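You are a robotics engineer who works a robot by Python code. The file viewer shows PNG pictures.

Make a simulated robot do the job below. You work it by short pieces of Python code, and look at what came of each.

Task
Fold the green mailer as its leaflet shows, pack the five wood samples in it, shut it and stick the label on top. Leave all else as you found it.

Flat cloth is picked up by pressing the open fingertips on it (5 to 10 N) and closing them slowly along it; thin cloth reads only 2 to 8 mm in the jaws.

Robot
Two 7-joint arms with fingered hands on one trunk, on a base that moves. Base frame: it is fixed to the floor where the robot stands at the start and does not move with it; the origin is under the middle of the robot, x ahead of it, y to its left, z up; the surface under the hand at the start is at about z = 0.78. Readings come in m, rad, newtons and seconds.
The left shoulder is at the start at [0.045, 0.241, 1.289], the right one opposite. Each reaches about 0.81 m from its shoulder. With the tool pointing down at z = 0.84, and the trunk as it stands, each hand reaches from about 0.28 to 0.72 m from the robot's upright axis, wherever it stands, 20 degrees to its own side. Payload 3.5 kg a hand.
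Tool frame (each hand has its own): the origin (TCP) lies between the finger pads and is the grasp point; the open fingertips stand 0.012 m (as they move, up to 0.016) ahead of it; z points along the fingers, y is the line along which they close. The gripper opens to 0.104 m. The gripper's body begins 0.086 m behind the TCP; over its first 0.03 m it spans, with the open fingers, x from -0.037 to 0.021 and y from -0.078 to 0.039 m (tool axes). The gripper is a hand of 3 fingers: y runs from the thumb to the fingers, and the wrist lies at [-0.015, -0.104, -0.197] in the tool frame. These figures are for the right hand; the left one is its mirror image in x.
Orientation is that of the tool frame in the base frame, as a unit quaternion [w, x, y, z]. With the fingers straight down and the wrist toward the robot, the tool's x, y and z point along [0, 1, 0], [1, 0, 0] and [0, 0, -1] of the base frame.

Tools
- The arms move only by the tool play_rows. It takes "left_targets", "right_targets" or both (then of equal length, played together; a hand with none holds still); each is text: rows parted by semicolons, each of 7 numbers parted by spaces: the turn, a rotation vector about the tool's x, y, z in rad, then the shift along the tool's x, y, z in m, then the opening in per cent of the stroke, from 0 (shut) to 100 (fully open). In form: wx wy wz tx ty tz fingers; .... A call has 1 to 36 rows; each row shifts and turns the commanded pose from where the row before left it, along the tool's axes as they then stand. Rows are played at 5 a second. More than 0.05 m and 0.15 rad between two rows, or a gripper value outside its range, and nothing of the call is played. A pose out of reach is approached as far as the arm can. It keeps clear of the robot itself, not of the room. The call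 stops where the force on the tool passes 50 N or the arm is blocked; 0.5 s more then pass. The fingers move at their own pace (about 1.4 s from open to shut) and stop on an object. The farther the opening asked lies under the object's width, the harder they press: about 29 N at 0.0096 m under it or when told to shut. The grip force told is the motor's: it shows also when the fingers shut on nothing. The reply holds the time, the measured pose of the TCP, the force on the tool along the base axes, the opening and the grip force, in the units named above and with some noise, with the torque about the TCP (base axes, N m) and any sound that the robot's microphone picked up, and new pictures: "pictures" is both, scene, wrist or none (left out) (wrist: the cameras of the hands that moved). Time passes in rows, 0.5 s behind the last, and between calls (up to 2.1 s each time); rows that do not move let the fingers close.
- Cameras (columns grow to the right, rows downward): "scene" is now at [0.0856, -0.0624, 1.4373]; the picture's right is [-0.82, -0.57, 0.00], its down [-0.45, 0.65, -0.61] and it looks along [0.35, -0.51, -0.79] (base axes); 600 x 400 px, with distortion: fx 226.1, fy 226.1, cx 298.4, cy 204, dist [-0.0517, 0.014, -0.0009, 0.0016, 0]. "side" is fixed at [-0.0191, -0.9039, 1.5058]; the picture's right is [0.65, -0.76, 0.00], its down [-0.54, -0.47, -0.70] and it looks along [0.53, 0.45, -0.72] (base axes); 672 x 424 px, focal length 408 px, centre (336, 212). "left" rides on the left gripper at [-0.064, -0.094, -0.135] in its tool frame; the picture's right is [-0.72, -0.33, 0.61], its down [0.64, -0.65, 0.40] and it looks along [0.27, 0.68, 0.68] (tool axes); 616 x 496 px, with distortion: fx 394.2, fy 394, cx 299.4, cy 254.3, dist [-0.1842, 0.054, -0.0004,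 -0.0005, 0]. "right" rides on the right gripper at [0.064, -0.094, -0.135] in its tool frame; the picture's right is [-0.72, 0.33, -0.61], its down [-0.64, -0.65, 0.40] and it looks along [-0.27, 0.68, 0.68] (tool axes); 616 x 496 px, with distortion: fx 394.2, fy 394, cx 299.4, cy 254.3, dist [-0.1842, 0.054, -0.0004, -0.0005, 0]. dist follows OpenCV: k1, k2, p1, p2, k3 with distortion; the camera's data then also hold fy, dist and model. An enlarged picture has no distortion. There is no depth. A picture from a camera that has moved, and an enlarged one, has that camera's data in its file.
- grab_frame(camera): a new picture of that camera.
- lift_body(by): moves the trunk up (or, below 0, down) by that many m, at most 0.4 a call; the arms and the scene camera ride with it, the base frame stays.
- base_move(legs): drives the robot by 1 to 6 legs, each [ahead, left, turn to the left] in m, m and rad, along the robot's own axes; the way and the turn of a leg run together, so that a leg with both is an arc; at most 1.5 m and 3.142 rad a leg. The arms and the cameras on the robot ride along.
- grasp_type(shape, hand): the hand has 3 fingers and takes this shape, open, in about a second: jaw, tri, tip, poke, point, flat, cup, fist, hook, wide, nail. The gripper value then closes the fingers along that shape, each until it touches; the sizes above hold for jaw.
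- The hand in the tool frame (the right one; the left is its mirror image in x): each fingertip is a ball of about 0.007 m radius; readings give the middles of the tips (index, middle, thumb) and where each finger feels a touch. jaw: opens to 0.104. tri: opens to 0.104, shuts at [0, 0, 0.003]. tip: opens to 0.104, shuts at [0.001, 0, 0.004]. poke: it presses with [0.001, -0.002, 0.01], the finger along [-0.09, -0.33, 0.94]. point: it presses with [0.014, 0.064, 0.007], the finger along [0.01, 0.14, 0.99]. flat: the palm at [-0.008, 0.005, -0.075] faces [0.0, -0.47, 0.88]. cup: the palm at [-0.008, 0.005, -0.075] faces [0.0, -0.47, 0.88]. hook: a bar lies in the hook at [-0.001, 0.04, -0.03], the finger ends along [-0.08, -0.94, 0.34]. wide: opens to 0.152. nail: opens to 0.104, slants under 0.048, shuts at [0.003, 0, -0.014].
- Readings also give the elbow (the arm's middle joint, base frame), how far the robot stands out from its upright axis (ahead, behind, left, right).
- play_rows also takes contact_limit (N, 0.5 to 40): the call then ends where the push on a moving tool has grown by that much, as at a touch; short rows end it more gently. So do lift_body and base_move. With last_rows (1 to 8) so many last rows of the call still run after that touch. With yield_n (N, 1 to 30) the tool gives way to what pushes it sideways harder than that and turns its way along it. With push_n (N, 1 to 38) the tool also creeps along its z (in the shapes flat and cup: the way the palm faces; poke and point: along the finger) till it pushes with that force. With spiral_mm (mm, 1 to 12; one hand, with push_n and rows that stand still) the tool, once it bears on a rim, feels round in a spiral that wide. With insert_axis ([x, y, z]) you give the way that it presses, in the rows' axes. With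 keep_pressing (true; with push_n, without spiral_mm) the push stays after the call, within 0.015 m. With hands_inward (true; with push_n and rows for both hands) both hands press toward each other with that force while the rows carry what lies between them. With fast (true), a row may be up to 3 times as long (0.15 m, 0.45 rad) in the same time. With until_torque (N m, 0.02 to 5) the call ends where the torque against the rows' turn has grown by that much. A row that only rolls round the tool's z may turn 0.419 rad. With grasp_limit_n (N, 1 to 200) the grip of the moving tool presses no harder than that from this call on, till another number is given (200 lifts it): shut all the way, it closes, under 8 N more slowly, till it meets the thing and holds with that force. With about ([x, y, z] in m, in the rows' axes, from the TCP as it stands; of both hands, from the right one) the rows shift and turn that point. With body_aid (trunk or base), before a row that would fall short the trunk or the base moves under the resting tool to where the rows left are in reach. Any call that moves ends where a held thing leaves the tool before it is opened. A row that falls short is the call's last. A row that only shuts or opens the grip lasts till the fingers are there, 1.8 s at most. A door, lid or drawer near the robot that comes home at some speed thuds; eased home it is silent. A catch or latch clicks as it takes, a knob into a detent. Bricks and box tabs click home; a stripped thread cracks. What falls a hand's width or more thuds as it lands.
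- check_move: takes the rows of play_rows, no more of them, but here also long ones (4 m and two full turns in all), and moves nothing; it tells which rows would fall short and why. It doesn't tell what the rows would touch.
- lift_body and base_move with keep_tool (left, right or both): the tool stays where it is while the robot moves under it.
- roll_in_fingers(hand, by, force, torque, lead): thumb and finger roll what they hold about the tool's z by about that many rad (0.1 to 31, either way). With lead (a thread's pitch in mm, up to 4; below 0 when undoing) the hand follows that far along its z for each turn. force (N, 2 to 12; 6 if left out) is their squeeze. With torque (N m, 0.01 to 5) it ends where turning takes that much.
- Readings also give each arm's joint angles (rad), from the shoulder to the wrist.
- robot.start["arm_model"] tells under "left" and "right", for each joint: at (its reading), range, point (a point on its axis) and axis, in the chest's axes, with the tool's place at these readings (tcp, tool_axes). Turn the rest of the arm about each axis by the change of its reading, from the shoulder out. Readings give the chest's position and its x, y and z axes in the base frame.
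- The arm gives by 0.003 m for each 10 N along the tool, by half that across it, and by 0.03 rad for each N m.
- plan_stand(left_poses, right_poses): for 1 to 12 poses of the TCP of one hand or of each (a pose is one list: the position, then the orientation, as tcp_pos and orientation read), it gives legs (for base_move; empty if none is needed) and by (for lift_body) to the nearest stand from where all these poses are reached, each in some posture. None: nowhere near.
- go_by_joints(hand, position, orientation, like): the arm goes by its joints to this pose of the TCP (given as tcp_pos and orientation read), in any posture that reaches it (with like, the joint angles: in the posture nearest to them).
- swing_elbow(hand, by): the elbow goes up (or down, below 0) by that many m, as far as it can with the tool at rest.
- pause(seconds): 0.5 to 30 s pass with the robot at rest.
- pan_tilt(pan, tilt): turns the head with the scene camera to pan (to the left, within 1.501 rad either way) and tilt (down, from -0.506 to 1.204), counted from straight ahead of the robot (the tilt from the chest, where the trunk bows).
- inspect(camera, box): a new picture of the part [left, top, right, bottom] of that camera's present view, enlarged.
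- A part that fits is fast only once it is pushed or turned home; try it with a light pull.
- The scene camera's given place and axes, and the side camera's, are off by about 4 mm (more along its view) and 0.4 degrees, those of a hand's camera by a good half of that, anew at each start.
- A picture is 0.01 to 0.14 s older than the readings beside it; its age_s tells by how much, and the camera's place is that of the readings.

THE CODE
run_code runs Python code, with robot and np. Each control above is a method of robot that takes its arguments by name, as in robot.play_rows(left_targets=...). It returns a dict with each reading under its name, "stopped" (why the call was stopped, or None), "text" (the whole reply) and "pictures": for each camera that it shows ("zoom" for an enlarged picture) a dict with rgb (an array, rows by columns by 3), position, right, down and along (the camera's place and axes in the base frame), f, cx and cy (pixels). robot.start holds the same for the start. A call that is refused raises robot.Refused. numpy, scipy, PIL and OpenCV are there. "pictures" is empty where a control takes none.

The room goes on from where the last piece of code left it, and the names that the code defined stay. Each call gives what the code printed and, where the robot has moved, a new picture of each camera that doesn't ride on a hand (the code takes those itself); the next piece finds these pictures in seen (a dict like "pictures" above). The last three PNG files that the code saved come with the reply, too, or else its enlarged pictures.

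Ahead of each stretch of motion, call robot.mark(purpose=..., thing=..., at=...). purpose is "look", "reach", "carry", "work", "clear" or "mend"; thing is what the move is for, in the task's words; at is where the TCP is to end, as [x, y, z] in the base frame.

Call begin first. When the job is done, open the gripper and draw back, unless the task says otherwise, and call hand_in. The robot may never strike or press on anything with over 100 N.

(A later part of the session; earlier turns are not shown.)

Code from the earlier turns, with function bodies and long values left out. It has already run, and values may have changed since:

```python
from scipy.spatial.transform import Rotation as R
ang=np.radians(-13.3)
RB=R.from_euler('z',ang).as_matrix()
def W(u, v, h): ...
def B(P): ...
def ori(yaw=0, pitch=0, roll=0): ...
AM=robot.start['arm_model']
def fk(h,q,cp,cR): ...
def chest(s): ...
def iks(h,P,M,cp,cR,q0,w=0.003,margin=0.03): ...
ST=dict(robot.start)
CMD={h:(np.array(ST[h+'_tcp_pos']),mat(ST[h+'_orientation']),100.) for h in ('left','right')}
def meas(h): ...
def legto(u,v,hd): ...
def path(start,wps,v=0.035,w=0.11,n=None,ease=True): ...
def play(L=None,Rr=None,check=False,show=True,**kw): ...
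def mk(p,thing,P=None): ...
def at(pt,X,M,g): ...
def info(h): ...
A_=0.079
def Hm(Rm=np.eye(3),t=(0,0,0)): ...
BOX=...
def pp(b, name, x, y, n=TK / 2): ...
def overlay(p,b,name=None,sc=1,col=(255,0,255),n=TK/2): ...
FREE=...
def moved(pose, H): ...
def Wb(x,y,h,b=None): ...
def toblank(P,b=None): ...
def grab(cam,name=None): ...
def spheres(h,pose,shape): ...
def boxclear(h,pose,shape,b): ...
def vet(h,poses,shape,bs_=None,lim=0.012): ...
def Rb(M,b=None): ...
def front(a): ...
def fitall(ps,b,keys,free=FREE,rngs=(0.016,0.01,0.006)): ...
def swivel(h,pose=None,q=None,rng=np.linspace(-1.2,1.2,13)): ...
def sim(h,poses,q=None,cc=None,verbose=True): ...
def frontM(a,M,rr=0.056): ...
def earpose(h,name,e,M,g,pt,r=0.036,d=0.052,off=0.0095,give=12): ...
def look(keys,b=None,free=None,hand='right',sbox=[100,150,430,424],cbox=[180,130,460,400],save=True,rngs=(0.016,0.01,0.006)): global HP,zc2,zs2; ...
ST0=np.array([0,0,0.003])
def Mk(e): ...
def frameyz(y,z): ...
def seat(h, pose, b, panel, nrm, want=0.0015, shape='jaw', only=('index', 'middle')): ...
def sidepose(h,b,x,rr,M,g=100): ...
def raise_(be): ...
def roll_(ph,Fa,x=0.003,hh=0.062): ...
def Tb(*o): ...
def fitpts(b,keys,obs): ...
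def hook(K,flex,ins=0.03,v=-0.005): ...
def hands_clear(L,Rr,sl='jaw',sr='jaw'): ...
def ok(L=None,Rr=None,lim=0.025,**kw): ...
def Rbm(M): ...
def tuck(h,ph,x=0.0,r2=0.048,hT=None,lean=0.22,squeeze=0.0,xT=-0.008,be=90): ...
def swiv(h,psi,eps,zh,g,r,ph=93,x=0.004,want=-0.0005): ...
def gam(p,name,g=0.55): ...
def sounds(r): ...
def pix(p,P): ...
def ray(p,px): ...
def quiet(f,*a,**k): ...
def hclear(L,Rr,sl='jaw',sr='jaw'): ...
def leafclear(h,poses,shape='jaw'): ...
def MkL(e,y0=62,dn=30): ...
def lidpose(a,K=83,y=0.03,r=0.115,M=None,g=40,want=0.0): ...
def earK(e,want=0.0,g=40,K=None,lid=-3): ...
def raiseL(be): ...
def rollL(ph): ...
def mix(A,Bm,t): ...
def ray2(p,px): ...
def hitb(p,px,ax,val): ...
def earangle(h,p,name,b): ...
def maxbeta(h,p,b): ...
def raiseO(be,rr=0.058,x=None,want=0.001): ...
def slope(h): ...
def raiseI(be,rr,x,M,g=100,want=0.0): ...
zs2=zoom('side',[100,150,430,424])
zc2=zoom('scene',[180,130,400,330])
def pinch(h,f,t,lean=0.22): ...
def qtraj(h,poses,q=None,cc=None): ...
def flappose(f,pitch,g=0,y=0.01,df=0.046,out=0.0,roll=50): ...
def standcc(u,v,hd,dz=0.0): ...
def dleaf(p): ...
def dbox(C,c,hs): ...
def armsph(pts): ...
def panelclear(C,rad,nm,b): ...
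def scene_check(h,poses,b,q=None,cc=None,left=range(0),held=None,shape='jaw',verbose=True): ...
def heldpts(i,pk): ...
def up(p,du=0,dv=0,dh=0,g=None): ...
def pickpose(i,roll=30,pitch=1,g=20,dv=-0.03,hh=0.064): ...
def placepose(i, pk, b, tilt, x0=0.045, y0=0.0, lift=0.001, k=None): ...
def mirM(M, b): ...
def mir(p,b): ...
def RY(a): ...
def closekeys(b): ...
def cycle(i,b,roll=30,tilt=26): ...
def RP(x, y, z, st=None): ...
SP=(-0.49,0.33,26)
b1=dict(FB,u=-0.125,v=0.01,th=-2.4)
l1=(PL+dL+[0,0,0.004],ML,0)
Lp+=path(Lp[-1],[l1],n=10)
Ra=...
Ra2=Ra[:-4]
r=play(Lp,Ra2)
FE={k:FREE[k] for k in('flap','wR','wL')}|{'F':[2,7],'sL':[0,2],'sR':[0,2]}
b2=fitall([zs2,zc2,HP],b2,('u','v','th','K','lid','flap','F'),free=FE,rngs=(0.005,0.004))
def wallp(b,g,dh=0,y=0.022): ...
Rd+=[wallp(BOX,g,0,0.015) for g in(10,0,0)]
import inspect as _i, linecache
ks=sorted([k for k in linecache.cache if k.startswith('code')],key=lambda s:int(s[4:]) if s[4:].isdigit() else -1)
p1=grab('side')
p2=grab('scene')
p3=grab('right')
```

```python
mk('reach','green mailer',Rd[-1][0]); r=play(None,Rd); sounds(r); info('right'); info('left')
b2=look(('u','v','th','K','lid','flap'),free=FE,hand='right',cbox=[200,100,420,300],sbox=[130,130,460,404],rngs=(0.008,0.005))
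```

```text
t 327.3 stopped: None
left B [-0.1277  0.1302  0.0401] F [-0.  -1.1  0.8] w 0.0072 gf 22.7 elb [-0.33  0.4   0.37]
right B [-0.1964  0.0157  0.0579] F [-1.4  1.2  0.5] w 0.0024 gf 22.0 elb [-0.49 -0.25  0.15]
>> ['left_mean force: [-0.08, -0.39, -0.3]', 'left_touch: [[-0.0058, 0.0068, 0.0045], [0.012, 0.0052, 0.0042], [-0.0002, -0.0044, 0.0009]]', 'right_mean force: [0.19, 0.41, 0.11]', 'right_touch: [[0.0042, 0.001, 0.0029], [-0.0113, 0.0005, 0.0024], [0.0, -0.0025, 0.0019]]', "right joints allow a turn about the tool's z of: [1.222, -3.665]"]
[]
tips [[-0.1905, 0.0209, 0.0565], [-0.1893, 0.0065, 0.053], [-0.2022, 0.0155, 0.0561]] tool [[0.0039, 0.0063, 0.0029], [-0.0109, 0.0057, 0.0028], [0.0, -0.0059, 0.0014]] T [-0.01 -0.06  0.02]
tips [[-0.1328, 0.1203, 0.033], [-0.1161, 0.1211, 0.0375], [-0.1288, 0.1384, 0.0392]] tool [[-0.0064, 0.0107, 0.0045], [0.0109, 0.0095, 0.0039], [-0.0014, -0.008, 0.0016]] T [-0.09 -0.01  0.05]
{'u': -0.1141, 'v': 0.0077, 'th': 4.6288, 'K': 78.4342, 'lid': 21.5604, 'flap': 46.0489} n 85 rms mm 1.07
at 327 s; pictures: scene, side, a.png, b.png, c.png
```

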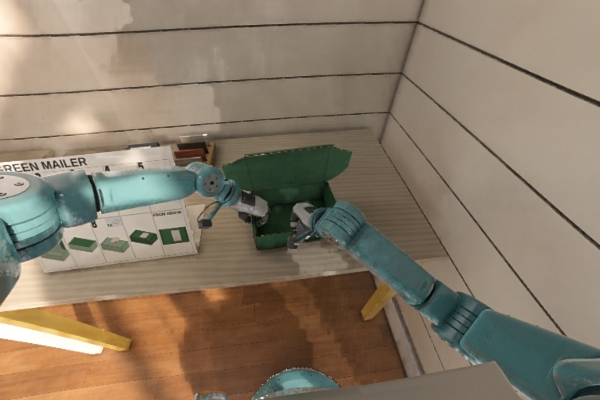

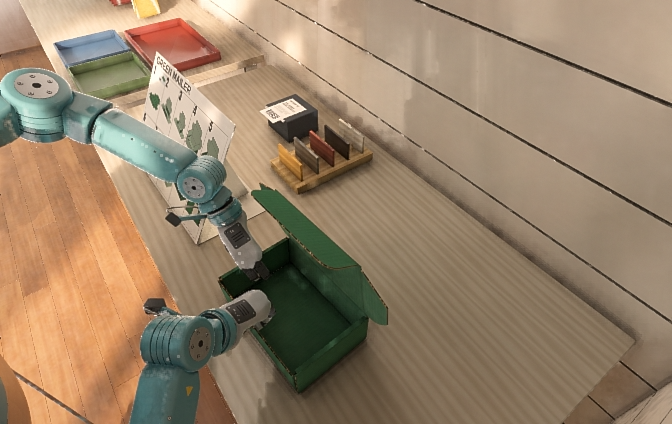

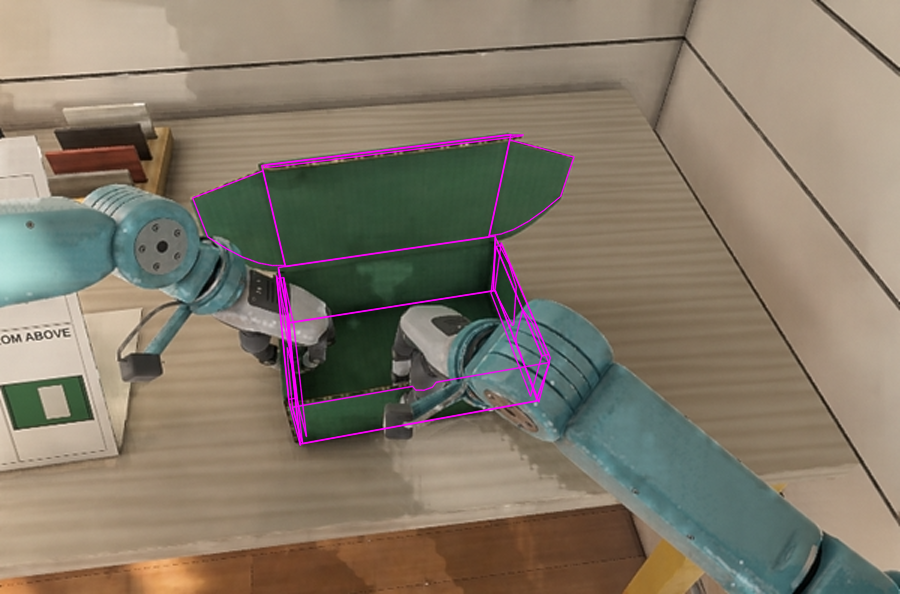

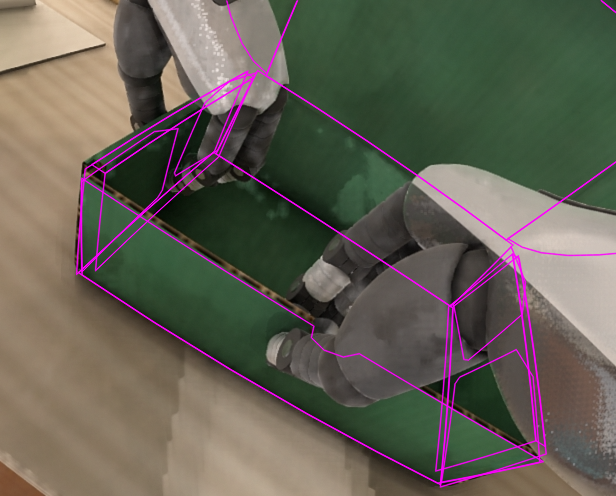

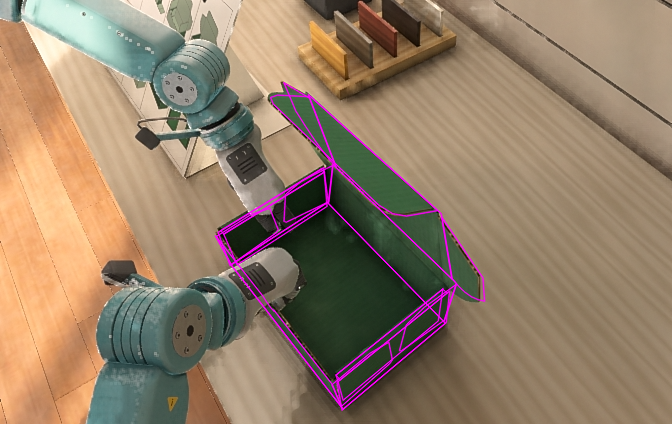

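```python
BOX.update(u=-0.113,v=0.008,th=5.3,K=82.5,lid=16.5,flap=48)
PL,ML,_=CMD['left']; ql=toblank(meas('left')[0]); print(ql, (RB.T@ML).T.round(2))
l0=[(PL,ML,0)]*0+[(PL,ML,16),(PL+[0,0,0.003],ML,27)]
La=l0+path(l0[-1],[(Wb(ql[0]-0.012,ql[1]+0.002,0.098),Rb(ori(-84,2,10)),28),(Wb(-0.09,0.15,0.15),Rb(ori(-74,20,8)),30)],v=0.028,w=0.12)
vet('left',La[2:],'jaw',BOX); hands_clear(La,[CMD['right']]); q,o=scene_check('left',La,BOX); print(len(La),ok(La,None))
cp,cR=chest(ST)
def jpath(h,q0,q1,cc,g=30,n=20):
    w={}
    for t in np.linspace(0,1,n):
        qq=q0+t*(q1-q0); p,m,pts,_=fk(h,qq,*cc); _,o=scene_check(h,[(p,m,g)],BOX,qq,cc,verbose=False)
        for k in('leaf','box','table','wall'):
            if k not in w or o[k][0]<w[k][0][0]: w[k]=(o[k],round(t,2))
        if int(round(t*(n-1)))%4==0: print('   ',B(p).round(3),B(pts[3]).round(2))
    print(w)
for qq in([0,0.4,-0.4,2.1,0.3,-0.7,0.5],[-0.15,0.35,-0.45,2.15,0.3,-0.6,0.4]):
    qq=np.array(qq); p,m,pts,_=fk('left',qq,cp,cR); print('park',B(p).round(3),(RB.T@m).T.round(2).tolist()); jpath('left',q,qq,(cp,cR))
    for t in np.linspace(0,1,5):
        cc=standcc(-0.684+t*0.194,0.0625+t*0.2675,26*t); p2,m2,_,_=fk('left',qq,*cc); _,o=scene_check('left',[(p2,m2,30)],None,qq,cc,verbose=False); print('    drive',B(p2).round(3),o['leaf'],o['table'])
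```

```text
[-0.00332927  0.12305315  0.0401    ] [[ 0.98 -0.02  0.21]
 [ 0.01 -0.99 -0.12]
 [ 0.22  0.12 -0.97]]
 vet left {'eFL': (0.0092, 'indextip', 0), 'eKL': (0.0106, 'middletip', 1), 'sL': (0.0117, 'indextip', 0), 'iL': (0.0047, 'indextip', 0), 'pL': (0.0085, 'indextip', 2)}
 hands (0.057, 'index', 'index', 1)
  {'leaf': (0.075, 'fore', 0), 'box': (-0.001, 'iL', 'indextip', 0), 'wall': (0.508, 'fore', 1), 'rack': (0.252, 'thumbtip', 1), 'table': (0.025, 'indextip', 0), 'jl': (0.46, 4, 9), 'err': (-0.0002, 6), 'step': (-0.33, 7)} q [ 1.67  0.93 -1.94  2.06  1.02 -0.24  0.22] elb [-0.42  0.53  0.4 ]
left sim err 0.000 leaf (0.067, 'fore', 0) wall (0.5, 'fore', 0) table (0.143, 'cam', 0) jlim (0.46, 4, 9) elbow [-0.42  0.53  0.4 ] q [ 1.67  0.93 -1.94  2.06  1.02 -0.24  0.22]
10 rows: every row is in reach 
10 True
park [-0.243  0.152  0.047] [[0.27, 0.87, -0.41], [0.93, -0.12, 0.36], [0.26, -0.48, -0.84]]
    [-0.216  0.149  0.15 ] [-0.42  0.53  0.4 ]
    [-0.246  0.078  0.141] [-0.41  0.5   0.33]
    [-0.26   0.033  0.145] [-0.43  0.48  0.26]
    [-0.251  0.03   0.142] [-0.48  0.45  0.19]
    [-0.235  0.08   0.104] [-0.56  0.43  0.15]
{'leaf': ((0.128, 'middle', 0), np.float64(1.0)), 'box': ((-0.001, 'F', 'middletip', 0), np.float64(0.95)), 'table': ((0.028, 'thumbtip', 0), np.float64(1.0)), 'wall': ((0.496, 'indextip', 0), np.float64(0.53))}
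    drive [-0.243  0.151  0.049] (0.129, 'middle', 0) (0.031, 'thumbtip', 0)
    drive [-0.208  0.267  0.049] (0.021, 'middle', 0) (0.031, 'thumbtip', 0)
    drive [-0.178  0.382  0.049] (-0.008, 'middle', 0) (0.031, 'thumbtip', 0)
    drive [-0.153  0.494  0.049] (-0.009, 'index', 0) (0.031, 'thumbtip', 0)
    drive [-0.133  0.603  0.049] (-0.008, 'thumb', 0) (0.031, 'thumbtip', 0)
park [-0.301  0.108  0.037] [[0.35, 0.82, -0.46], [0.91, -0.17, 0.37], [0.23, -0.55, -0.81]]
    [-0.216  0.149  0.15 ] [-0.42  0.53  0.4 ]
    [-0.264  0.069  0.131] [-0.41  0.5   0.32]
    [-0.295  0.015  0.133] [-0.44  0.47  0.24]
    [-0.298  0.003  0.131] [-0.5   0.44  0.17]
    [-0.289  0.043  0.095] [-0.59  0.41  0.14]
{'leaf': ((0.155, 'thumbtip', 0), np.float64(0.0)), 'box': ((0.047, 'F', 'middle', 0), np.float64(0.95)), 'table': ((0.03, 'middletip', 0), np.float64(1.0)), 'wall': ((0.473, 'indextip', 0), np.float64(0.58))}
    drive [-0.301  0.108  0.04 ] (0.188, 'middle', 0) (0.032, 'middletip', 0)
    drive [-0.26   0.217  0.04 ] (0.084, 'middle', 0) (0.021, 'thumbtip', 0)
    drive [-0.224  0.326  0.04 ] (0.021, 'middletip', 0) (0.021, 'thumbtip', 0)
    drive [-0.193  0.433  0.04 ] (-0.006, 'middletip', 0) (0.021, 'thumbtip', 0)
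    drive [-0.166  0.538  0.04 ] (-0.008, 'middle', 0) (0.021, 'thumbtip', 0)
at 327 s; pictures: scene, side
```

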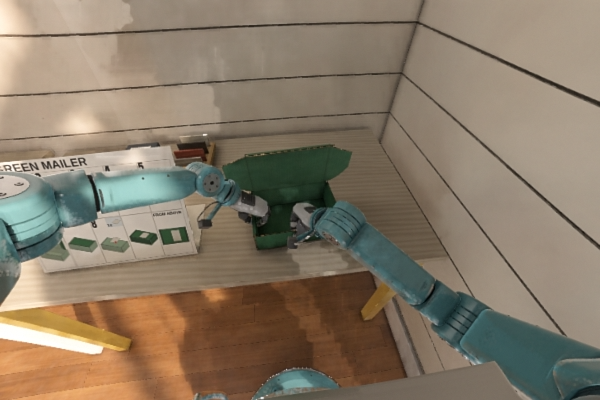

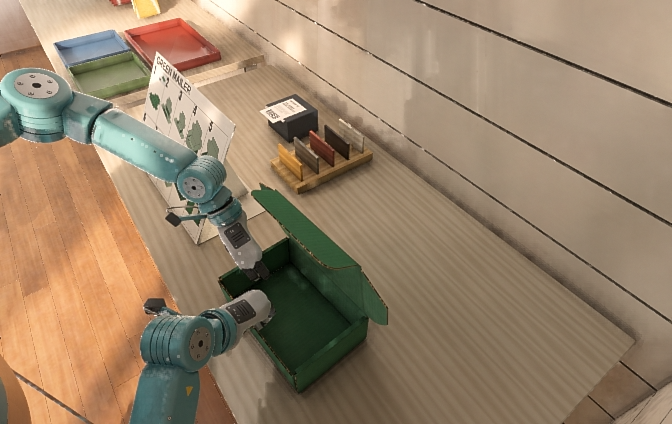

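```python
qL=q.copy()
def armgap(hq,hp,cc):
    # left arm/hand against right arm/hand
    p,m,pts,_=fk('left',hq,*cc); C,rad,_n=spheres('left',(p,m,30),'jaw'); A=armsph(pts); C=np.vstack([C,[a[0] for a in A]]); rad=np.r_[rad,[a[1] for a in A]]
    p,m,pts,_=fk('right',hp,*cc); C2,rad2,_n=spheres('right',(p,m,0),'jaw'); A=armsph(pts); C2=np.vstack([C2,[a[0] for a in A]]); rad2=np.r_[rad2,[a[1] for a in A]]
    return (np.linalg.norm(C[:,None]-C2[None],axis=-1)-rad[:,None]-rad2[None]).min()
qR=np.array(ST['right_joint angles'])
for pos,M in[((0.33,0.26,0.93),ori(-32,58,0)),((0.33,0.34,0.93),ori(-25,40,0)),((0.30,0.40,0.90),ori(-15,25,0)),((0.28,0.36,0.86),ori(-20,15,0))]:
  for seed in([0,0.4,-0.4,2.1,0.3,-0.7,0.5],[0.3,0.7,-0.5,2.1,0.5,-0.5,0.3]):
    qq,e,pts=iks('left',RP(*pos),M,cp,cR,np.array(seed)); print('park',pos,B(RP(*pos)).round(3),qq.round(2),round(e,4),'elb',B(pts[3]).round(2)); jpath('left',qL,qq,(cp,cR),n=9)
    print('   gap',min(armgap(qL+t*(qq-qL),qR,(cp,cR)) for t in np.linspace(0,1,9)).round(3))
    cc=standcc(*SP); p2,m2,pts,_=fk('left',qq,*cc); _,o=scene_check('left',[(p2,m2,30)],None,qq,cc,verbose=False); print('    at SP',B(p2).round(3),B(pts[3]).round(2),o['leaf'],o['table'])
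```

```text
park (0.33, 0.26, 0.93) [-0.356  0.324  0.15 ] [-0.91  0.83  0.24  2.24  0.26  0.51  0.37] 0.0 elb [-0.78  0.53  0.29]
    [-0.216  0.149  0.15 ] [-0.42  0.53  0.4 ]
    [-0.267  0.106  0.195] [-0.55  0.52  0.22]
    [-0.356  0.324  0.15 ] [-0.78  0.53  0.29]
{'leaf': ((0.155, 'thumbtip', 0), np.float64(0.0)), 'box': ((0.068, 'F', 'indextip', 0), np.float64(0.0)), 'table': ((0.131, 'thumbtip', 0), np.float64(0.0)), 'wall': ((0.544, 'indextip', 0), np.float64(0.25))}
   gap 0.026
    at SP [-0.309  0.709  0.152] [-0.78  0.71  0.29] (0.165, 'middletip', 0) (0.126, 'thumbtip', 0)
park (0.33, 0.26, 0.93) [-0.356  0.324  0.15 ] [-0.92  0.86  0.23  2.24  0.33  0.52  0.3 ] 0.0 elb [-0.77  0.53  0.3 ]
    [-0.216  0.149  0.15 ] [-0.42  0.53  0.4 ]
    [-0.268  0.11   0.19 ] [-0.55  0.52  0.22]
    [-0.356  0.324  0.15 ] [-0.77  0.53  0.3 ]
{'leaf': ((0.155, 'thumbtip', 0), np.float64(0.0)), 'box': ((0.068, 'F', 'indextip', 0), np.float64(0.0)), 'table': ((0.131, 'thumbtip', 0), np.float64(0.0)), 'wall': ((0.547, 'indextip', 0), np.float64(0.25))}
   gap 0.027
    at SP [-0.309  0.709  0.152] [-0.77  0.72  0.3 ] (0.165, 'middletip', 0) (0.126, 'thumbtip', 0)
park (0.33, 0.34, 0.93) [-0.356  0.404  0.15 ] [-1.12  0.81  0.67  2.32 -0.37  0.25  1.23] 0.0001 elb [-0.8   0.53  0.33]
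    [-0.216  0.149  0.15 ] [-0.42  0.53  0.4 ]
    [-0.242  0.137  0.211] [-0.57  0.52  0.21]
    [-0.356  0.404  0.15 ] [-0.8   0.53  0.33]
{'leaf': ((0.138, 'middletip', 0), np.float64(0.75)), 'box': ((0.068, 'F', 'indextip', 0), np.float64(0.0)), 'table': ((0.131, 'thumbtip', 0), np.float64(0.0)), 'wall': ((0.546, 'indextip', 0), np.float64(0.25))}
   gap 0.04
    at SP [-0.344  0.781  0.152] [-0.8   0.7   0.34] (0.194, 'indextip', 0) (0.144, 'thumbtip', 0)
park (0.33, 0.34, 0.93) [-0.356  0.404  0.15 ] [-1.12  0.81  0.67  2.32 -0.37  0.25  1.24] 0.0 elb [-0.8   0.53  0.33]
    [-0.216  0.149  0.15 ] [-0.42  0.53  0.4 ]
    [-0.242  0.137  0.212] [-0.57  0.52  0.21]
    [-0.356  0.404  0.15 ] [-0.8   0.53  0.33]
{'leaf': ((0.138, 'middletip', 0), np.float64(0.75)), 'box': ((0.068, 'F', 'indextip', 0), np.float64(0.0)), 'table': ((0.131, 'thumbtip', 0), np.float64(0.0)), 'wall': ((0.546, 'indextip', 0), np.float64(0.25))}
   gap 0.04
    at SP [-0.344  0.781  0.152] [-0.8   0.7   0.34] (0.194, 'indextip', 0) (0.144, 'thumbtip', 0)
park (0.3, 0.4, 0.9) [-0.386  0.464  0.12 ] [-1.12  0.67  0.81  2.33  1.65 -0.36 -0.74] 0.0002 elb [-0.82  0.5   0.33]
    [-0.216  0.149  0.15 ] [-0.42  0.53  0.4 ]
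    [-0.261  0.121  0.188] [-0.56  0.51  0.2 ]
    [-0.386  0.464  0.12 ] [-0.82  0.5   0.33]
{'leaf': ((0.126, 'middletip', 0), np.float64(0.75)), 'box': ((0.068, 'F', 'indextip', 0), np.float64(0.0)), 'table': ((0.108, 'thumbtip', 0), np.float64(0.88)), 'wall': ((0.537, 'indextip', 0), np.float64(0.25))}
   gap 0.019
    at SP [-0.398  0.822  0.122] [-0.81  0.67  0.33] (0.232, 'indextip', 0) (0.146, 'indextip', 0)
park (0.3, 0.4, 0.9) [-0.386  0.464  0.12 ] [-1.12  0.67  0.81  2.33  1.65 -0.36 -0.74] 0.0 elb [-0.82  0.5   0.33]
    [-0.216  0.149  0.15 ] [-0.42  0.53  0.4 ]
    [-0.261  0.122  0.188] [-0.56  0.51  0.2 ]
    [-0.386  0.464  0.12 ] [-0.82  0.5   0.33]
{'leaf': ((0.125, 'middletip', 0), np.float64(0.75)), 'box': ((0.068, 'F', 'indextip', 0), np.float64(0.0)), 'table': ((0.108, 'thumbtip', 0), np.float64(0.88)), 'wall': ((0.538, 'indextip', 0), np.float64(0.25))}
   gap 0.019
    at SP [-0.398  0.822  0.122] [-0.81  0.67  0.33] (0.232, 'indextip', 0) (0.146, 'indextip', 0)
park (0.28, 0.36, 0.86) [-0.406  0.424  0.08 ] [-1.11  0.75  0.67  2.39  1.2  -0.44 -0.37] 0.0001 elb [-0.81  0.52  0.33]
    [-0.216  0.149  0.15 ] [-0.42  0.53  0.4 ]
    [-0.279  0.119  0.16 ] [-0.56  0.51  0.21]
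    [-0.406  0.424  0.08 ] [-0.81  0.52  0.33]
{'leaf': ((0.137, 'middletip', 0), np.float64(0.75)), 'box': ((0.068, 'F', 'indextip', 0), np.float64(0.0)), 'table': ((0.088, 'middletip', 0), np.float64(0.88)), 'wall': ((0.544, 'indextip', 0), np.float64(0.25))}
   gap 0.018
    at SP [-0.398  0.777  0.082] [-0.8   0.69  0.33] (0.199, 'indextip', 0) (0.111, 'indextip', 0)
park (0.28, 0.36, 0.86) [-0.406  0.424  0.08 ] [-1.11  0.75  0.67  2.39  1.19 -0.44 -0.36] 0.0001 elb [-0.81  0.52  0.33]
    [-0.216  0.149  0.15 ] [-0.42  0.53  0.4 ]
    [-0.279  0.119  0.16 ] [-0.56  0.51  0.21]
    [-0.406  0.424  0.08 ] [-0.81  0.52  0.33]
{'leaf': ((0.137, 'middletip', 0), np.float64(0.75)), 'box': ((0.068, 'F', 'indextip', 0), np.float64(0.0)), 'table': ((0.088, 'middletip', 0), np.float64(0.88)), 'wall': ((0.545, 'indextip', 0), np.float64(0.25))}
   gap 0.018
    at SP [-0.398  0.777  0.082] [-0.8   0.69  0.33] (0.199, 'indextip', 0) (0.111, 'indextip', 0)
at 327 s; pictures: none, as the robot has not moved
```

```python
print(np.array(AM['left']['range']).round(2).tolist())
bM=dict(BOX,u=0.075,v=-0.01,th=-2)
def Hbox(b0,b1):
    H=lambda b: Hm(R.from_euler('z',b['th'],degrees=True).as_matrix(),(b['u'],b['v'],0))
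    return H(b1)@np.linalg.inv(H(b0))
G0=CMD['right']; bG=dict(BOX)
holdp=lambda b,dh=0.0: up(moved(G0,Hbox(bG,b)),dh=dh)
La=l0+path(l0[-1],[(Wb(ql[0]-0.012,ql[1]+0.002,0.098),Rb(ori(-84,2,10)),28),(Wb(-0.08,0.17,0.145),Rb(ori(-78,14,8)),30),(W(-0.245,0.215,0.16),ori(-62,26,4),30)],v=0.028,w=0.12)
nb=7
Rp=[G0]*nb+path(G0,[holdp(bM)],v=0.022,w=0.1)
n=len(Rp); bs=[dict(BOX,**{k:BOX[k]+t*(bM[k]-BOX[k]) for k in('u','v','th')}) for t in [(B(p[0])[0]-B(G0[0])[0])/(B(Rp[-1][0])[0]-B(G0[0])[0]) for p in Rp]]
Lx=La+[La[-1]]*(n-len(La))
vet('left',Lx[3:],'jaw',bs[3:],lim=0.02); hands_clear(La,Rp); qL,o=scene_check('left',La,None); qR,o=scene_check('right',Rp,None); print(len(La),n,ok(La,Rp))
print([B(p[0]).round(3).tolist() for p in La])
sB=dict(BOX); BOX.update(bM)
for pos,M,seed in[((0.33,0.26,0.93),ori(-32,58,0),[-0.9,0.7,0.2,2.2,0.3,0.4,0.4]),((0.34,0.30,0.93),ori(-28,48,0),[-0.9,0.7,0.3,2.2,0.3,0.4,0.4])]:
    qq,e,pts=iks('left',RP(*pos),M,cp,cR,np.array(seed)); print('park',pos,B(RP(*pos)).round(3),qq.round(2),round(e,4),'elb',B(pts[3]).round(2)); jpath('left',qL,qq,(cp,cR),n=9)
    print('   gap',min(armgap(qL+t*(qq-qL),qR,(cp,cR)) for t in np.linspace(0,1,9)).round(3))
BOX.update(sB)
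```

```text
[[-1.15, 2.97], [-0.4, 2.57], [-2.57, 2.57], [0.03, 2.51], [-2.86, 2.86], [-2.01, 2.01], [-3.0, 3.0]]
 vet left {'eFL': (0.0097, 'indextip', 0), 'eKL': (0.0107, 'middletip', 0), 'sL': (0.0122, 'indextip', 0), 'pL': (0.0059, 'indextip', 1), 'iL': (0.0052, 'indextip', 0)}
 hands (0.056, 'index', 'index', 3)
  {'leaf': (0.075, 'fore', 0), 'box': (9,), 'wall': (0.508, 'fore', 1), 'rack': (0.252, 'thumbtip', 1), 'table': (0.025, 'indextip', 0), 'jl': (0.35, 4, 12), 'err': (-0.0002, 12), 'step': (-0.14, 7)} q [ 1.8   1.2  -2.15  2.17  1.47 -0.05 -0.23] elb [-0.49  0.57  0.41]
  {'leaf': (0.241, 'cam', 18), 'box': (9,), 'wall': (0.177, 'fore', 0), 'rack': (0.297, 'indextip', 18), 'table': (0.044, 'middletip', 0), 'jl': (0.45, 2, 18), 'err': (-0.0001, 18), 'step': (-0.12, 15)} q [ 0.97  0.05 -0.65  0.99  0.3  -0.96  0.66] elb [-0.38 -0.18  0.23]
left sim err 0.000 leaf (0.067, 'fore', 0) wall (0.5, 'fore', 0) table (0.143, 'cam', 0) jlim (0.35, 4, 12) elbow [-0.49  0.57  0.41] q [ 1.8   1.2  -2.15  2.17  1.47 -0.05 -0.23]
right sim err 0.000 leaf (0.238, 'cam', 17) wall (0.173, 'upper', 0) table (0.15, 'fore', 11) jlim (0.45, 2, 18) elbow [-0.38 -0.18  0.23] q [ 0.97  0.05 -0.65  0.99  0.3  -0.96  0.66]
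19 rows: every row is in reach 
13 19 True
[[-0.126, 0.13, 0.039], [-0.126, 0.13, 0.042], [-0.127, 0.13, 0.048], [-0.129, 0.13, 0.064], [-0.135, 0.131, 0.087], [-0.144, 0.132, 0.105], [-0.162, 0.14, 0.12], [-0.184, 0.152, 0.133], [-0.205, 0.167, 0.143], [-0.22, 0.182, 0.151], [-0.234, 0.199, 0.157], [-0.242, 0.211, 0.159], [-0.245, 0.215, 0.16]]
park (0.33, 0.26, 0.93) [-0.356  0.324  0.15 ] [-0.91  0.82  0.24  2.24  0.24  0.51  0.39] 0.0001 elb [-0.78  0.53  0.29]
    [-0.245  0.215  0.16 ] [-0.49  0.57  0.41]
    [-0.283  0.121  0.204] [-0.55  0.54  0.25]
    [-0.356  0.324  0.15 ] [-0.78  0.53  0.29]
{'leaf': ((0.136, 'thumbtip', 0), np.float64(0.0)), 'box': ((0.244, 'F', 'middletip', 0), np.float64(0.0)), 'table': ((0.139, 'thumbtip', 0), np.float64(0.0)), 'wall': ((0.585, 'indextip', 0), np.float64(0.38))}
   gap 0.129
park (0.34, 0.3, 0.93) [-0.346  0.364  0.15 ] [-1.05  0.89  0.46  2.3   0.3   0.32  0.47] 0.0 elb [-0.77  0.54  0.32]
    [-0.245  0.215  0.16 ] [-0.49  0.57  0.41]
    [-0.278  0.138  0.199] [-0.56  0.55  0.26]
    [-0.346  0.364  0.15 ] [-0.77  0.54  0.32]
{'leaf': ((0.136, 'thumbtip', 0), np.float64(0.0)), 'box': ((0.244, 'F', 'middletip', 0), np.float64(0.0)), 'table': ((0.137, 'thumbtip', 0), np.float64(0.88)), 'wall': ((0.596, 'indextip', 0), np.float64(0.38))}
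   gap 0.131
at 327 s; pictures: scene, side
```

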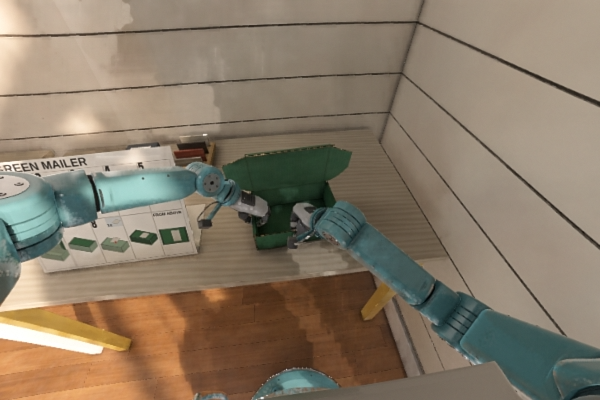

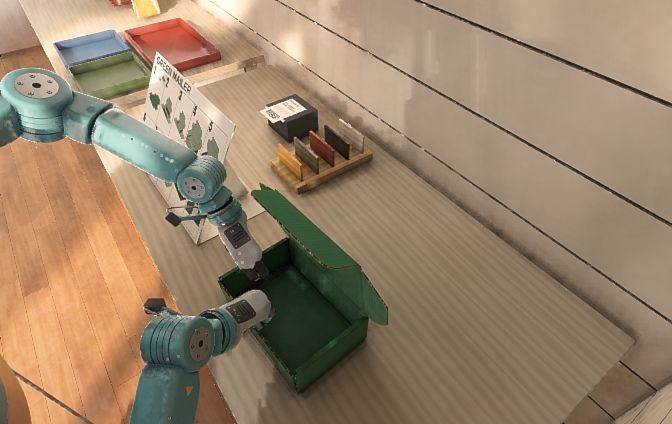

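```python
l0=[(PL,ML,27)]
La=l0+path(l0[-1],[(Wb(ql[0]-0.012,ql[1]+0.002,0.098),Rb(ori(-84,2,10)),28),(W(-0.22,0.175,0.15),Rb(ori(-76,16,8)),30)],v=0.026,w=0.12)
Rp=[G0]*6+path(G0,[holdp(bM)],v=0.022,w=0.1)
n=len(Rp); bs=[dict(BOX,**{k:BOX[k]+t*(bM[k]-BOX[k]) for k in('u','v','th')}) for t in [(B(p[0])[0]-B(G0[0])[0])/(B(Rp[-1][0])[0]-B(G0[0])[0]) for p in Rp]]
Lx=La+[La[-1]]*(n-len(La)); vet('left',Lx[2:],'jaw',bs[2:],lim=0.02); print([B(p[0]).round(3).tolist() for p in La])
if ok(La,Rp):
    mk('carry','green mailer',Rp[-1][0]); r=play(La,Rp); sounds(r); info('right')
    BOX.update(bM); b2=look(('u','v','th','lid','flap'),free=FE,hand='right',cbox=[200,70,420,270],sbox=[200,110,530,384],rngs=(0.016,0.008,0.005))
```

```text
vet left {'eFL': (0.0097, 'indextip', 0), 'eKL': (0.0107, 'middletip', 0), 'sL': (0.0122, 'indextip', 0), 'pL': (0.006, 'indextip', 1), 'iL': (0.0052, 'indextip', 0)}
[[-0.126, 0.13, 0.039], [-0.127, 0.13, 0.046], [-0.129, 0.13, 0.064], [-0.135, 0.131, 0.087], [-0.144, 0.132, 0.105], [-0.157, 0.138, 0.12], [-0.175, 0.148, 0.134], [-0.197, 0.161, 0.144], [-0.214, 0.171, 0.149], [-0.22, 0.175, 0.15]]
left sim err 0.000 leaf (0.067, 'fore', 0) wall (0.5, 'fore', 0) table (0.143, 'cam', 0) jlim (0.46, 3, 8) elbow [-0.42  0.53  0.43] q [ 1.83  0.95 -2.1   2.05  1.39 -0.23 -0.12]
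right sim err 0.000 leaf (0.238, 'cam', 16) wall (0.173, 'upper', 0) table (0.15, 'fore', 10) jlim (0.45, 2, 17) elbow [-0.38 -0.18  0.23] q [ 0.97  0.05 -0.65  0.99  0.3  -0.96  0.66]
18 rows: every row is in reach 
t 332.1 stopped: None
left B [-0.2197  0.1744  0.1498] F [-0.1  0.3  0.5] w 0.029 gf 0.1 elb [-0.42  0.53  0.43]
right B [-0.0094  0.0061  0.0582] F [-0.4  0.2  0.1] w 0.001 gf 21.9 elb [-0.37 -0.18  0.23]
>> ['right_touch: [[0.0053, -0.0001, 0.0031], [-0.0114, 0.0032, 0.0042], [-0.0013, -0.0016, 0.0023]]', "left joints allow a turn about the tool's z of: [0.0, 0.0]", "right joints allow a turn about the tool's z of: [0.873, -0.873]"]
[]
tips [[-0.0051, 0.013, 0.0573], [-0.0021, -0.0033, 0.0518], [-0.0164, 0.0049, 0.0551]] tool [[0.0065, 0.0041, 0.0028], [-0.0107, 0.007, 0.0044], [-0.0019, -0.0072, 0.0022]] T [ 0.01 -0.01  0.07]
{'u': 0.0696, 'v': -0.013, 'th': -0.4209, 'lid': 17.1869, 'flap': 44.9184} n 21 rms mm 0.88
at 332 s; pictures: scene, side, a.png, b.png, c.png
```

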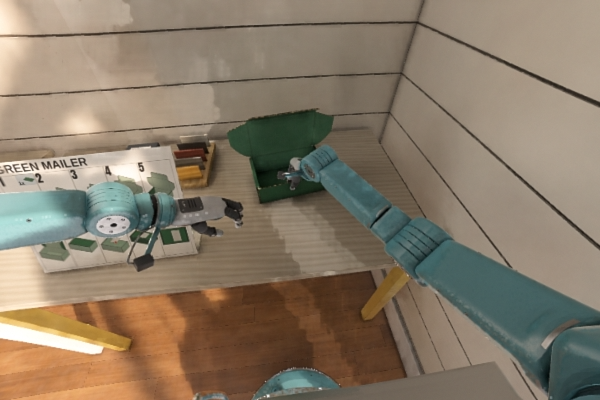

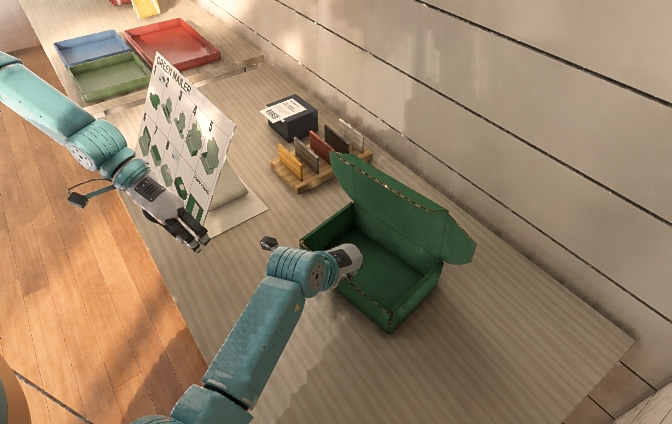

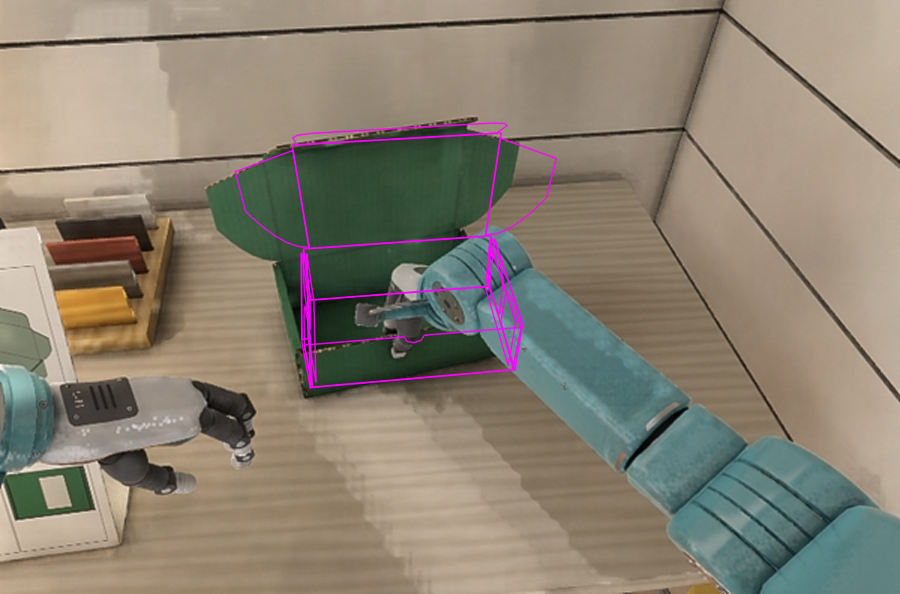

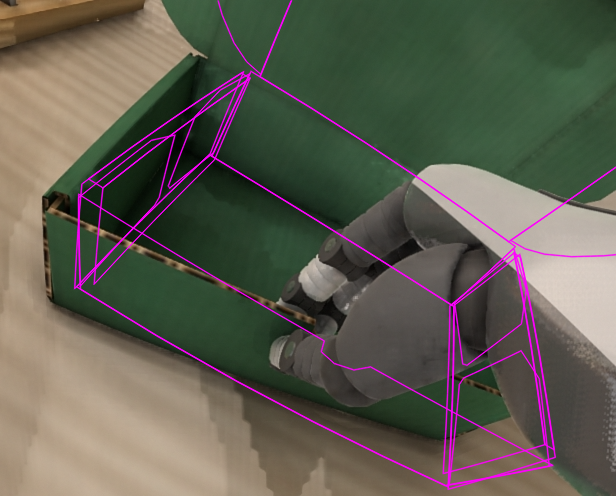

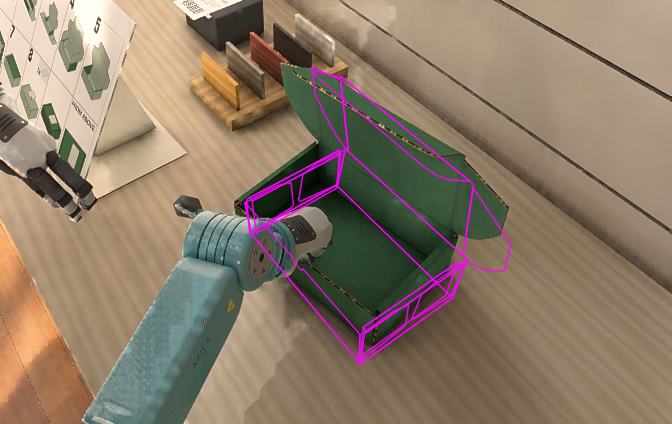

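```python
def pivb(th,P=None,x=-0.0835,y=0.015,b=None):
    p=B(meas('right')[0] if P is None else P); c,s=np.cos(np.radians(th)),np.sin(np.radians(th))
    return dict(b or BOX,th=th,u=p[0]-(c*x-s*y),v=p[1]-(s*x+c*y))
b2=fitall([zs2,zc2,HP],pivb(9),('u','v','th','lid','flap'),free=FE,rngs=(0.016,0.01,0.006,0.004))
b2=fitall([zs2,zc2,HP],b2,('u','v','th','K','lid','flap'),free=FE,rngs=(0.005,0.004))
overlay(zc2,b2,'a.png',1.5); overlay(HP,b2,'b.png'); overlay(zs2,b2,'c.png'); print(toblank(meas('right')[0],b2))
```

```text
{'u': 0.0737, 'v': 0.0075, 'th': 9.9203, 'lid': 17.418, 'flap': 44.7008} n 98 rms mm 0.62
{'u': 0.0741, 'v': 0.0076, 'th': 9.9021, 'K': 84.3508, 'lid': 14.8333, 'flap': 44.8199} n 94 rms mm 0.55
[-0.08247373  0.012917    0.0582    ]
at 332 s; pictures: a.png, b.png, c.png
```

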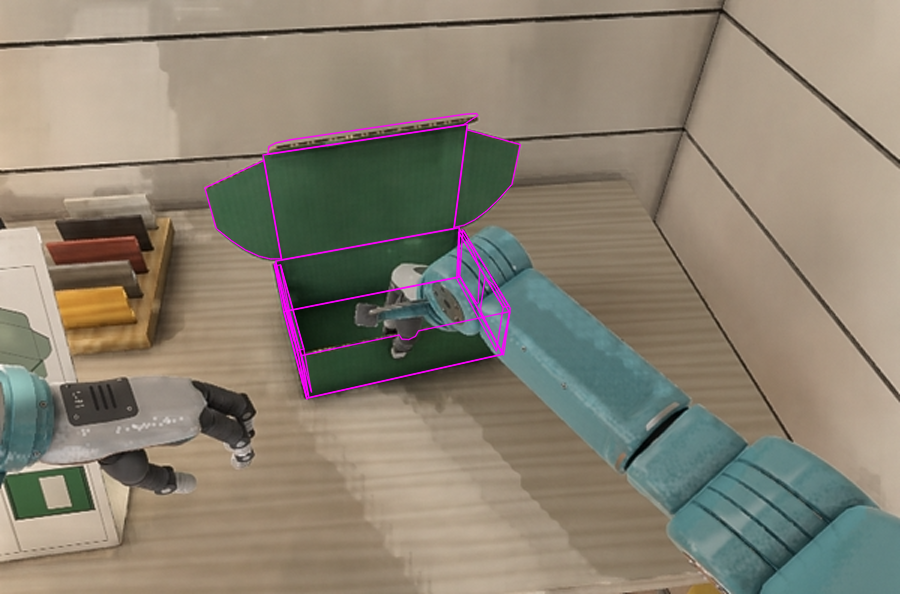

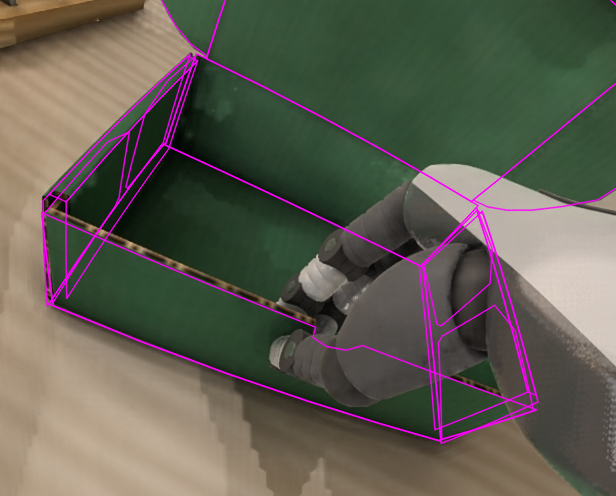

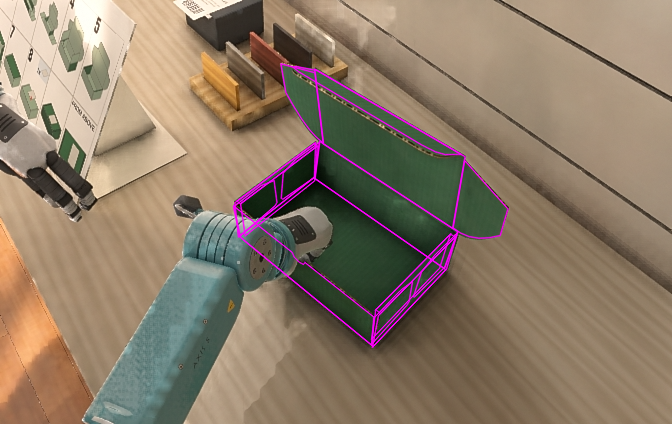

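```python
BOX.update({k:float(b2[k]) for k in('u','v','th','K','lid','flap')})
cp,cR=chest(ST); qL=np.array(ST['left_joint angles']); qR=np.array(ST['right_joint angles']); print(qL,qR)
parkL=(RP(0.34,0.28,0.93),ori(-30,55,0),30)
qq,e,pts=iks('left',parkL[0],parkL[1],cp,cR,np.array([-0.8,0.6,0.1,2.2,0.3,0.4,0.4])); print(qq.round(2),e,B(pts[3]).round(2)); jpath('left',qL,qq,(cp,cR),n=13)
print('   gap',min(armgap(qL+t*(qq-qL),qR,(cp,cR)) for t in np.linspace(0,1,9)).round(3))
qpark=qq
x,y,th=ST['robot x, y, heading']; s0=B([x,y,0]); print(s0,np.degrees(th-ang))
leg=legto(SP[0],SP[1],np.radians(SP[2])); print(leg)
def along(leg,t):
    x,y,th=ST['robot x, y, heading']; a,l,d=np.array(leg)*t
    V=np.eye(2) if abs(d)<1e-6 else np.array([[np.sin(d),-(1-np.cos(d))],[1-np.cos(d),np.sin(d)]])/d
    p=np.array([x,y])+R.from_euler('z',th).as_matrix()[:2,:2]@V@[a,l]; s=B([p[0],p[1],0]); return s[0],s[1],np.degrees(th+d-ang)
q=qR
for t in np.linspace(0,1,7):
    st=along(leg,t); cc=standcc(*st); q,o=scene_check('right',[CMD['right']],BOX,q,cc,verbose=False)
    p2,m2,pts,_=fk('left',qpark,*cc); _,o2=scene_check('left',[(p2,m2,30)],None,qpark,cc,verbose=False)
    print(np.round(st,3),q.round(2),o['jl'],o['leaf'],o['err'],'| left',o2['leaf'],o2['table'])
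print({k:v for k,v in ST.items() if 'stand' in k or 'out' in k})
```

```text
[ 1.813  0.946 -2.086  2.046  1.388 -0.229 -0.122] [ 0.983  0.072 -0.7    1.     0.333 -0.955  0.681]
[-0.93  0.84  0.31  2.24  0.26  0.45  0.43] 3.0024815340141524e-06 [-0.77  0.53  0.3 ]
    [-0.221  0.173  0.149] [-0.42  0.53  0.42]
    [-0.263  0.074  0.186] [-0.47  0.52  0.27]
    [-0.262  0.178  0.188] [-0.62  0.52  0.21]
    [-0.346  0.344  0.15 ] [-0.77  0.53  0.3 ]
{'leaf': ((0.139, 'thumbtip', 0), np.float64(0.0)), 'box': ((0.185, 'F', 'middletip', 0), np.float64(0.0)), 'table': ((0.131, 'thumbtip', 0), np.float64(0.08)), 'wall': ((0.546, 'indextip', 0), np.float64(0.33))}
   gap 0.096
[-0.68444053  0.06252153 -0.78      ] 0.23656227101723118
[0.252193065916416, 0.21820124380950578, 0.44965681500327986]
[-0.684  0.063  0.237] [ 0.99  0.06 -0.7   0.97  0.33 -0.94  0.68] (0.46, 2, 0) (0.241, 'cam', 0) (-0.0001, 0) | left (0.194, 'middletip', 0) (0.138, 'thumbtip', 0)
[-0.644  0.101  4.53 ] [ 0.78  0.33 -0.63  1.42  0.34 -1.09  0.76] (0.73, 2, 0) (0.241, 'cam', 0) (0,) | left (0.178, 'middletip', 0) (0.131, 'thumbtip', 0)
[-0.606  0.142  8.824] [ 0.58  0.56 -0.53  1.72  0.39 -1.13  0.82] (0.79, 4, 0) (0.241, 'cam', 0) (0,) | left (0.167, 'middletip', 0) (0.127, 'thumbtip', 0)
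[-0.572  0.185 13.118] [ 0.31  0.81 -0.36  1.94  0.46 -1.08  0.91] (0.57, 4, 0) (0.241, 'cam', 0) (0,) | left (0.159, 'middletip', 0) (0.125, 'thumbtip', 0)
[-0.541  0.231 17.412] [-0.12  1.06 -0.09  2.09  0.52 -0.9   1.05] (0.42, 4, 0) (0.241, 'cam', 0) (0,) | left (0.156, 'middletip', 0) (0.124, 'thumbtip', 0)
[-0.514  0.28  21.706] [-0.79  1.09  0.46  2.15  0.56 -0.68  1.07] (0.36, 4, 0) (0.241, 'cam', 0) (0,) | left (0.158, 'middletip', 0) (0.125, 'thumbtip', 0)
[-0.49  0.33 26.  ] [-1.12  0.87  0.77  2.13  0.78 -0.51  0.78] (0.03, 1, 0) (0.241, 'cam', 0) (0,) | left (0.163, 'middletip', 0) (0.126, 'thumbtip', 0)
{'stands out': [0.722, 0.24, 0.543, 0.318], "left joints allow a turn about the tool's z of": [0.0, 0.0], "right joints allow a turn about the tool's z of": [0.873, -0.873], 'left hand out of reach, approached as far as the arm can': 'row 8 (row 8: joint 4 at its end (1 is at the shoulder); short by 0.012 m and 0.087 rad)'}
at 332 s; pictures: none, as the robot has not moved
```

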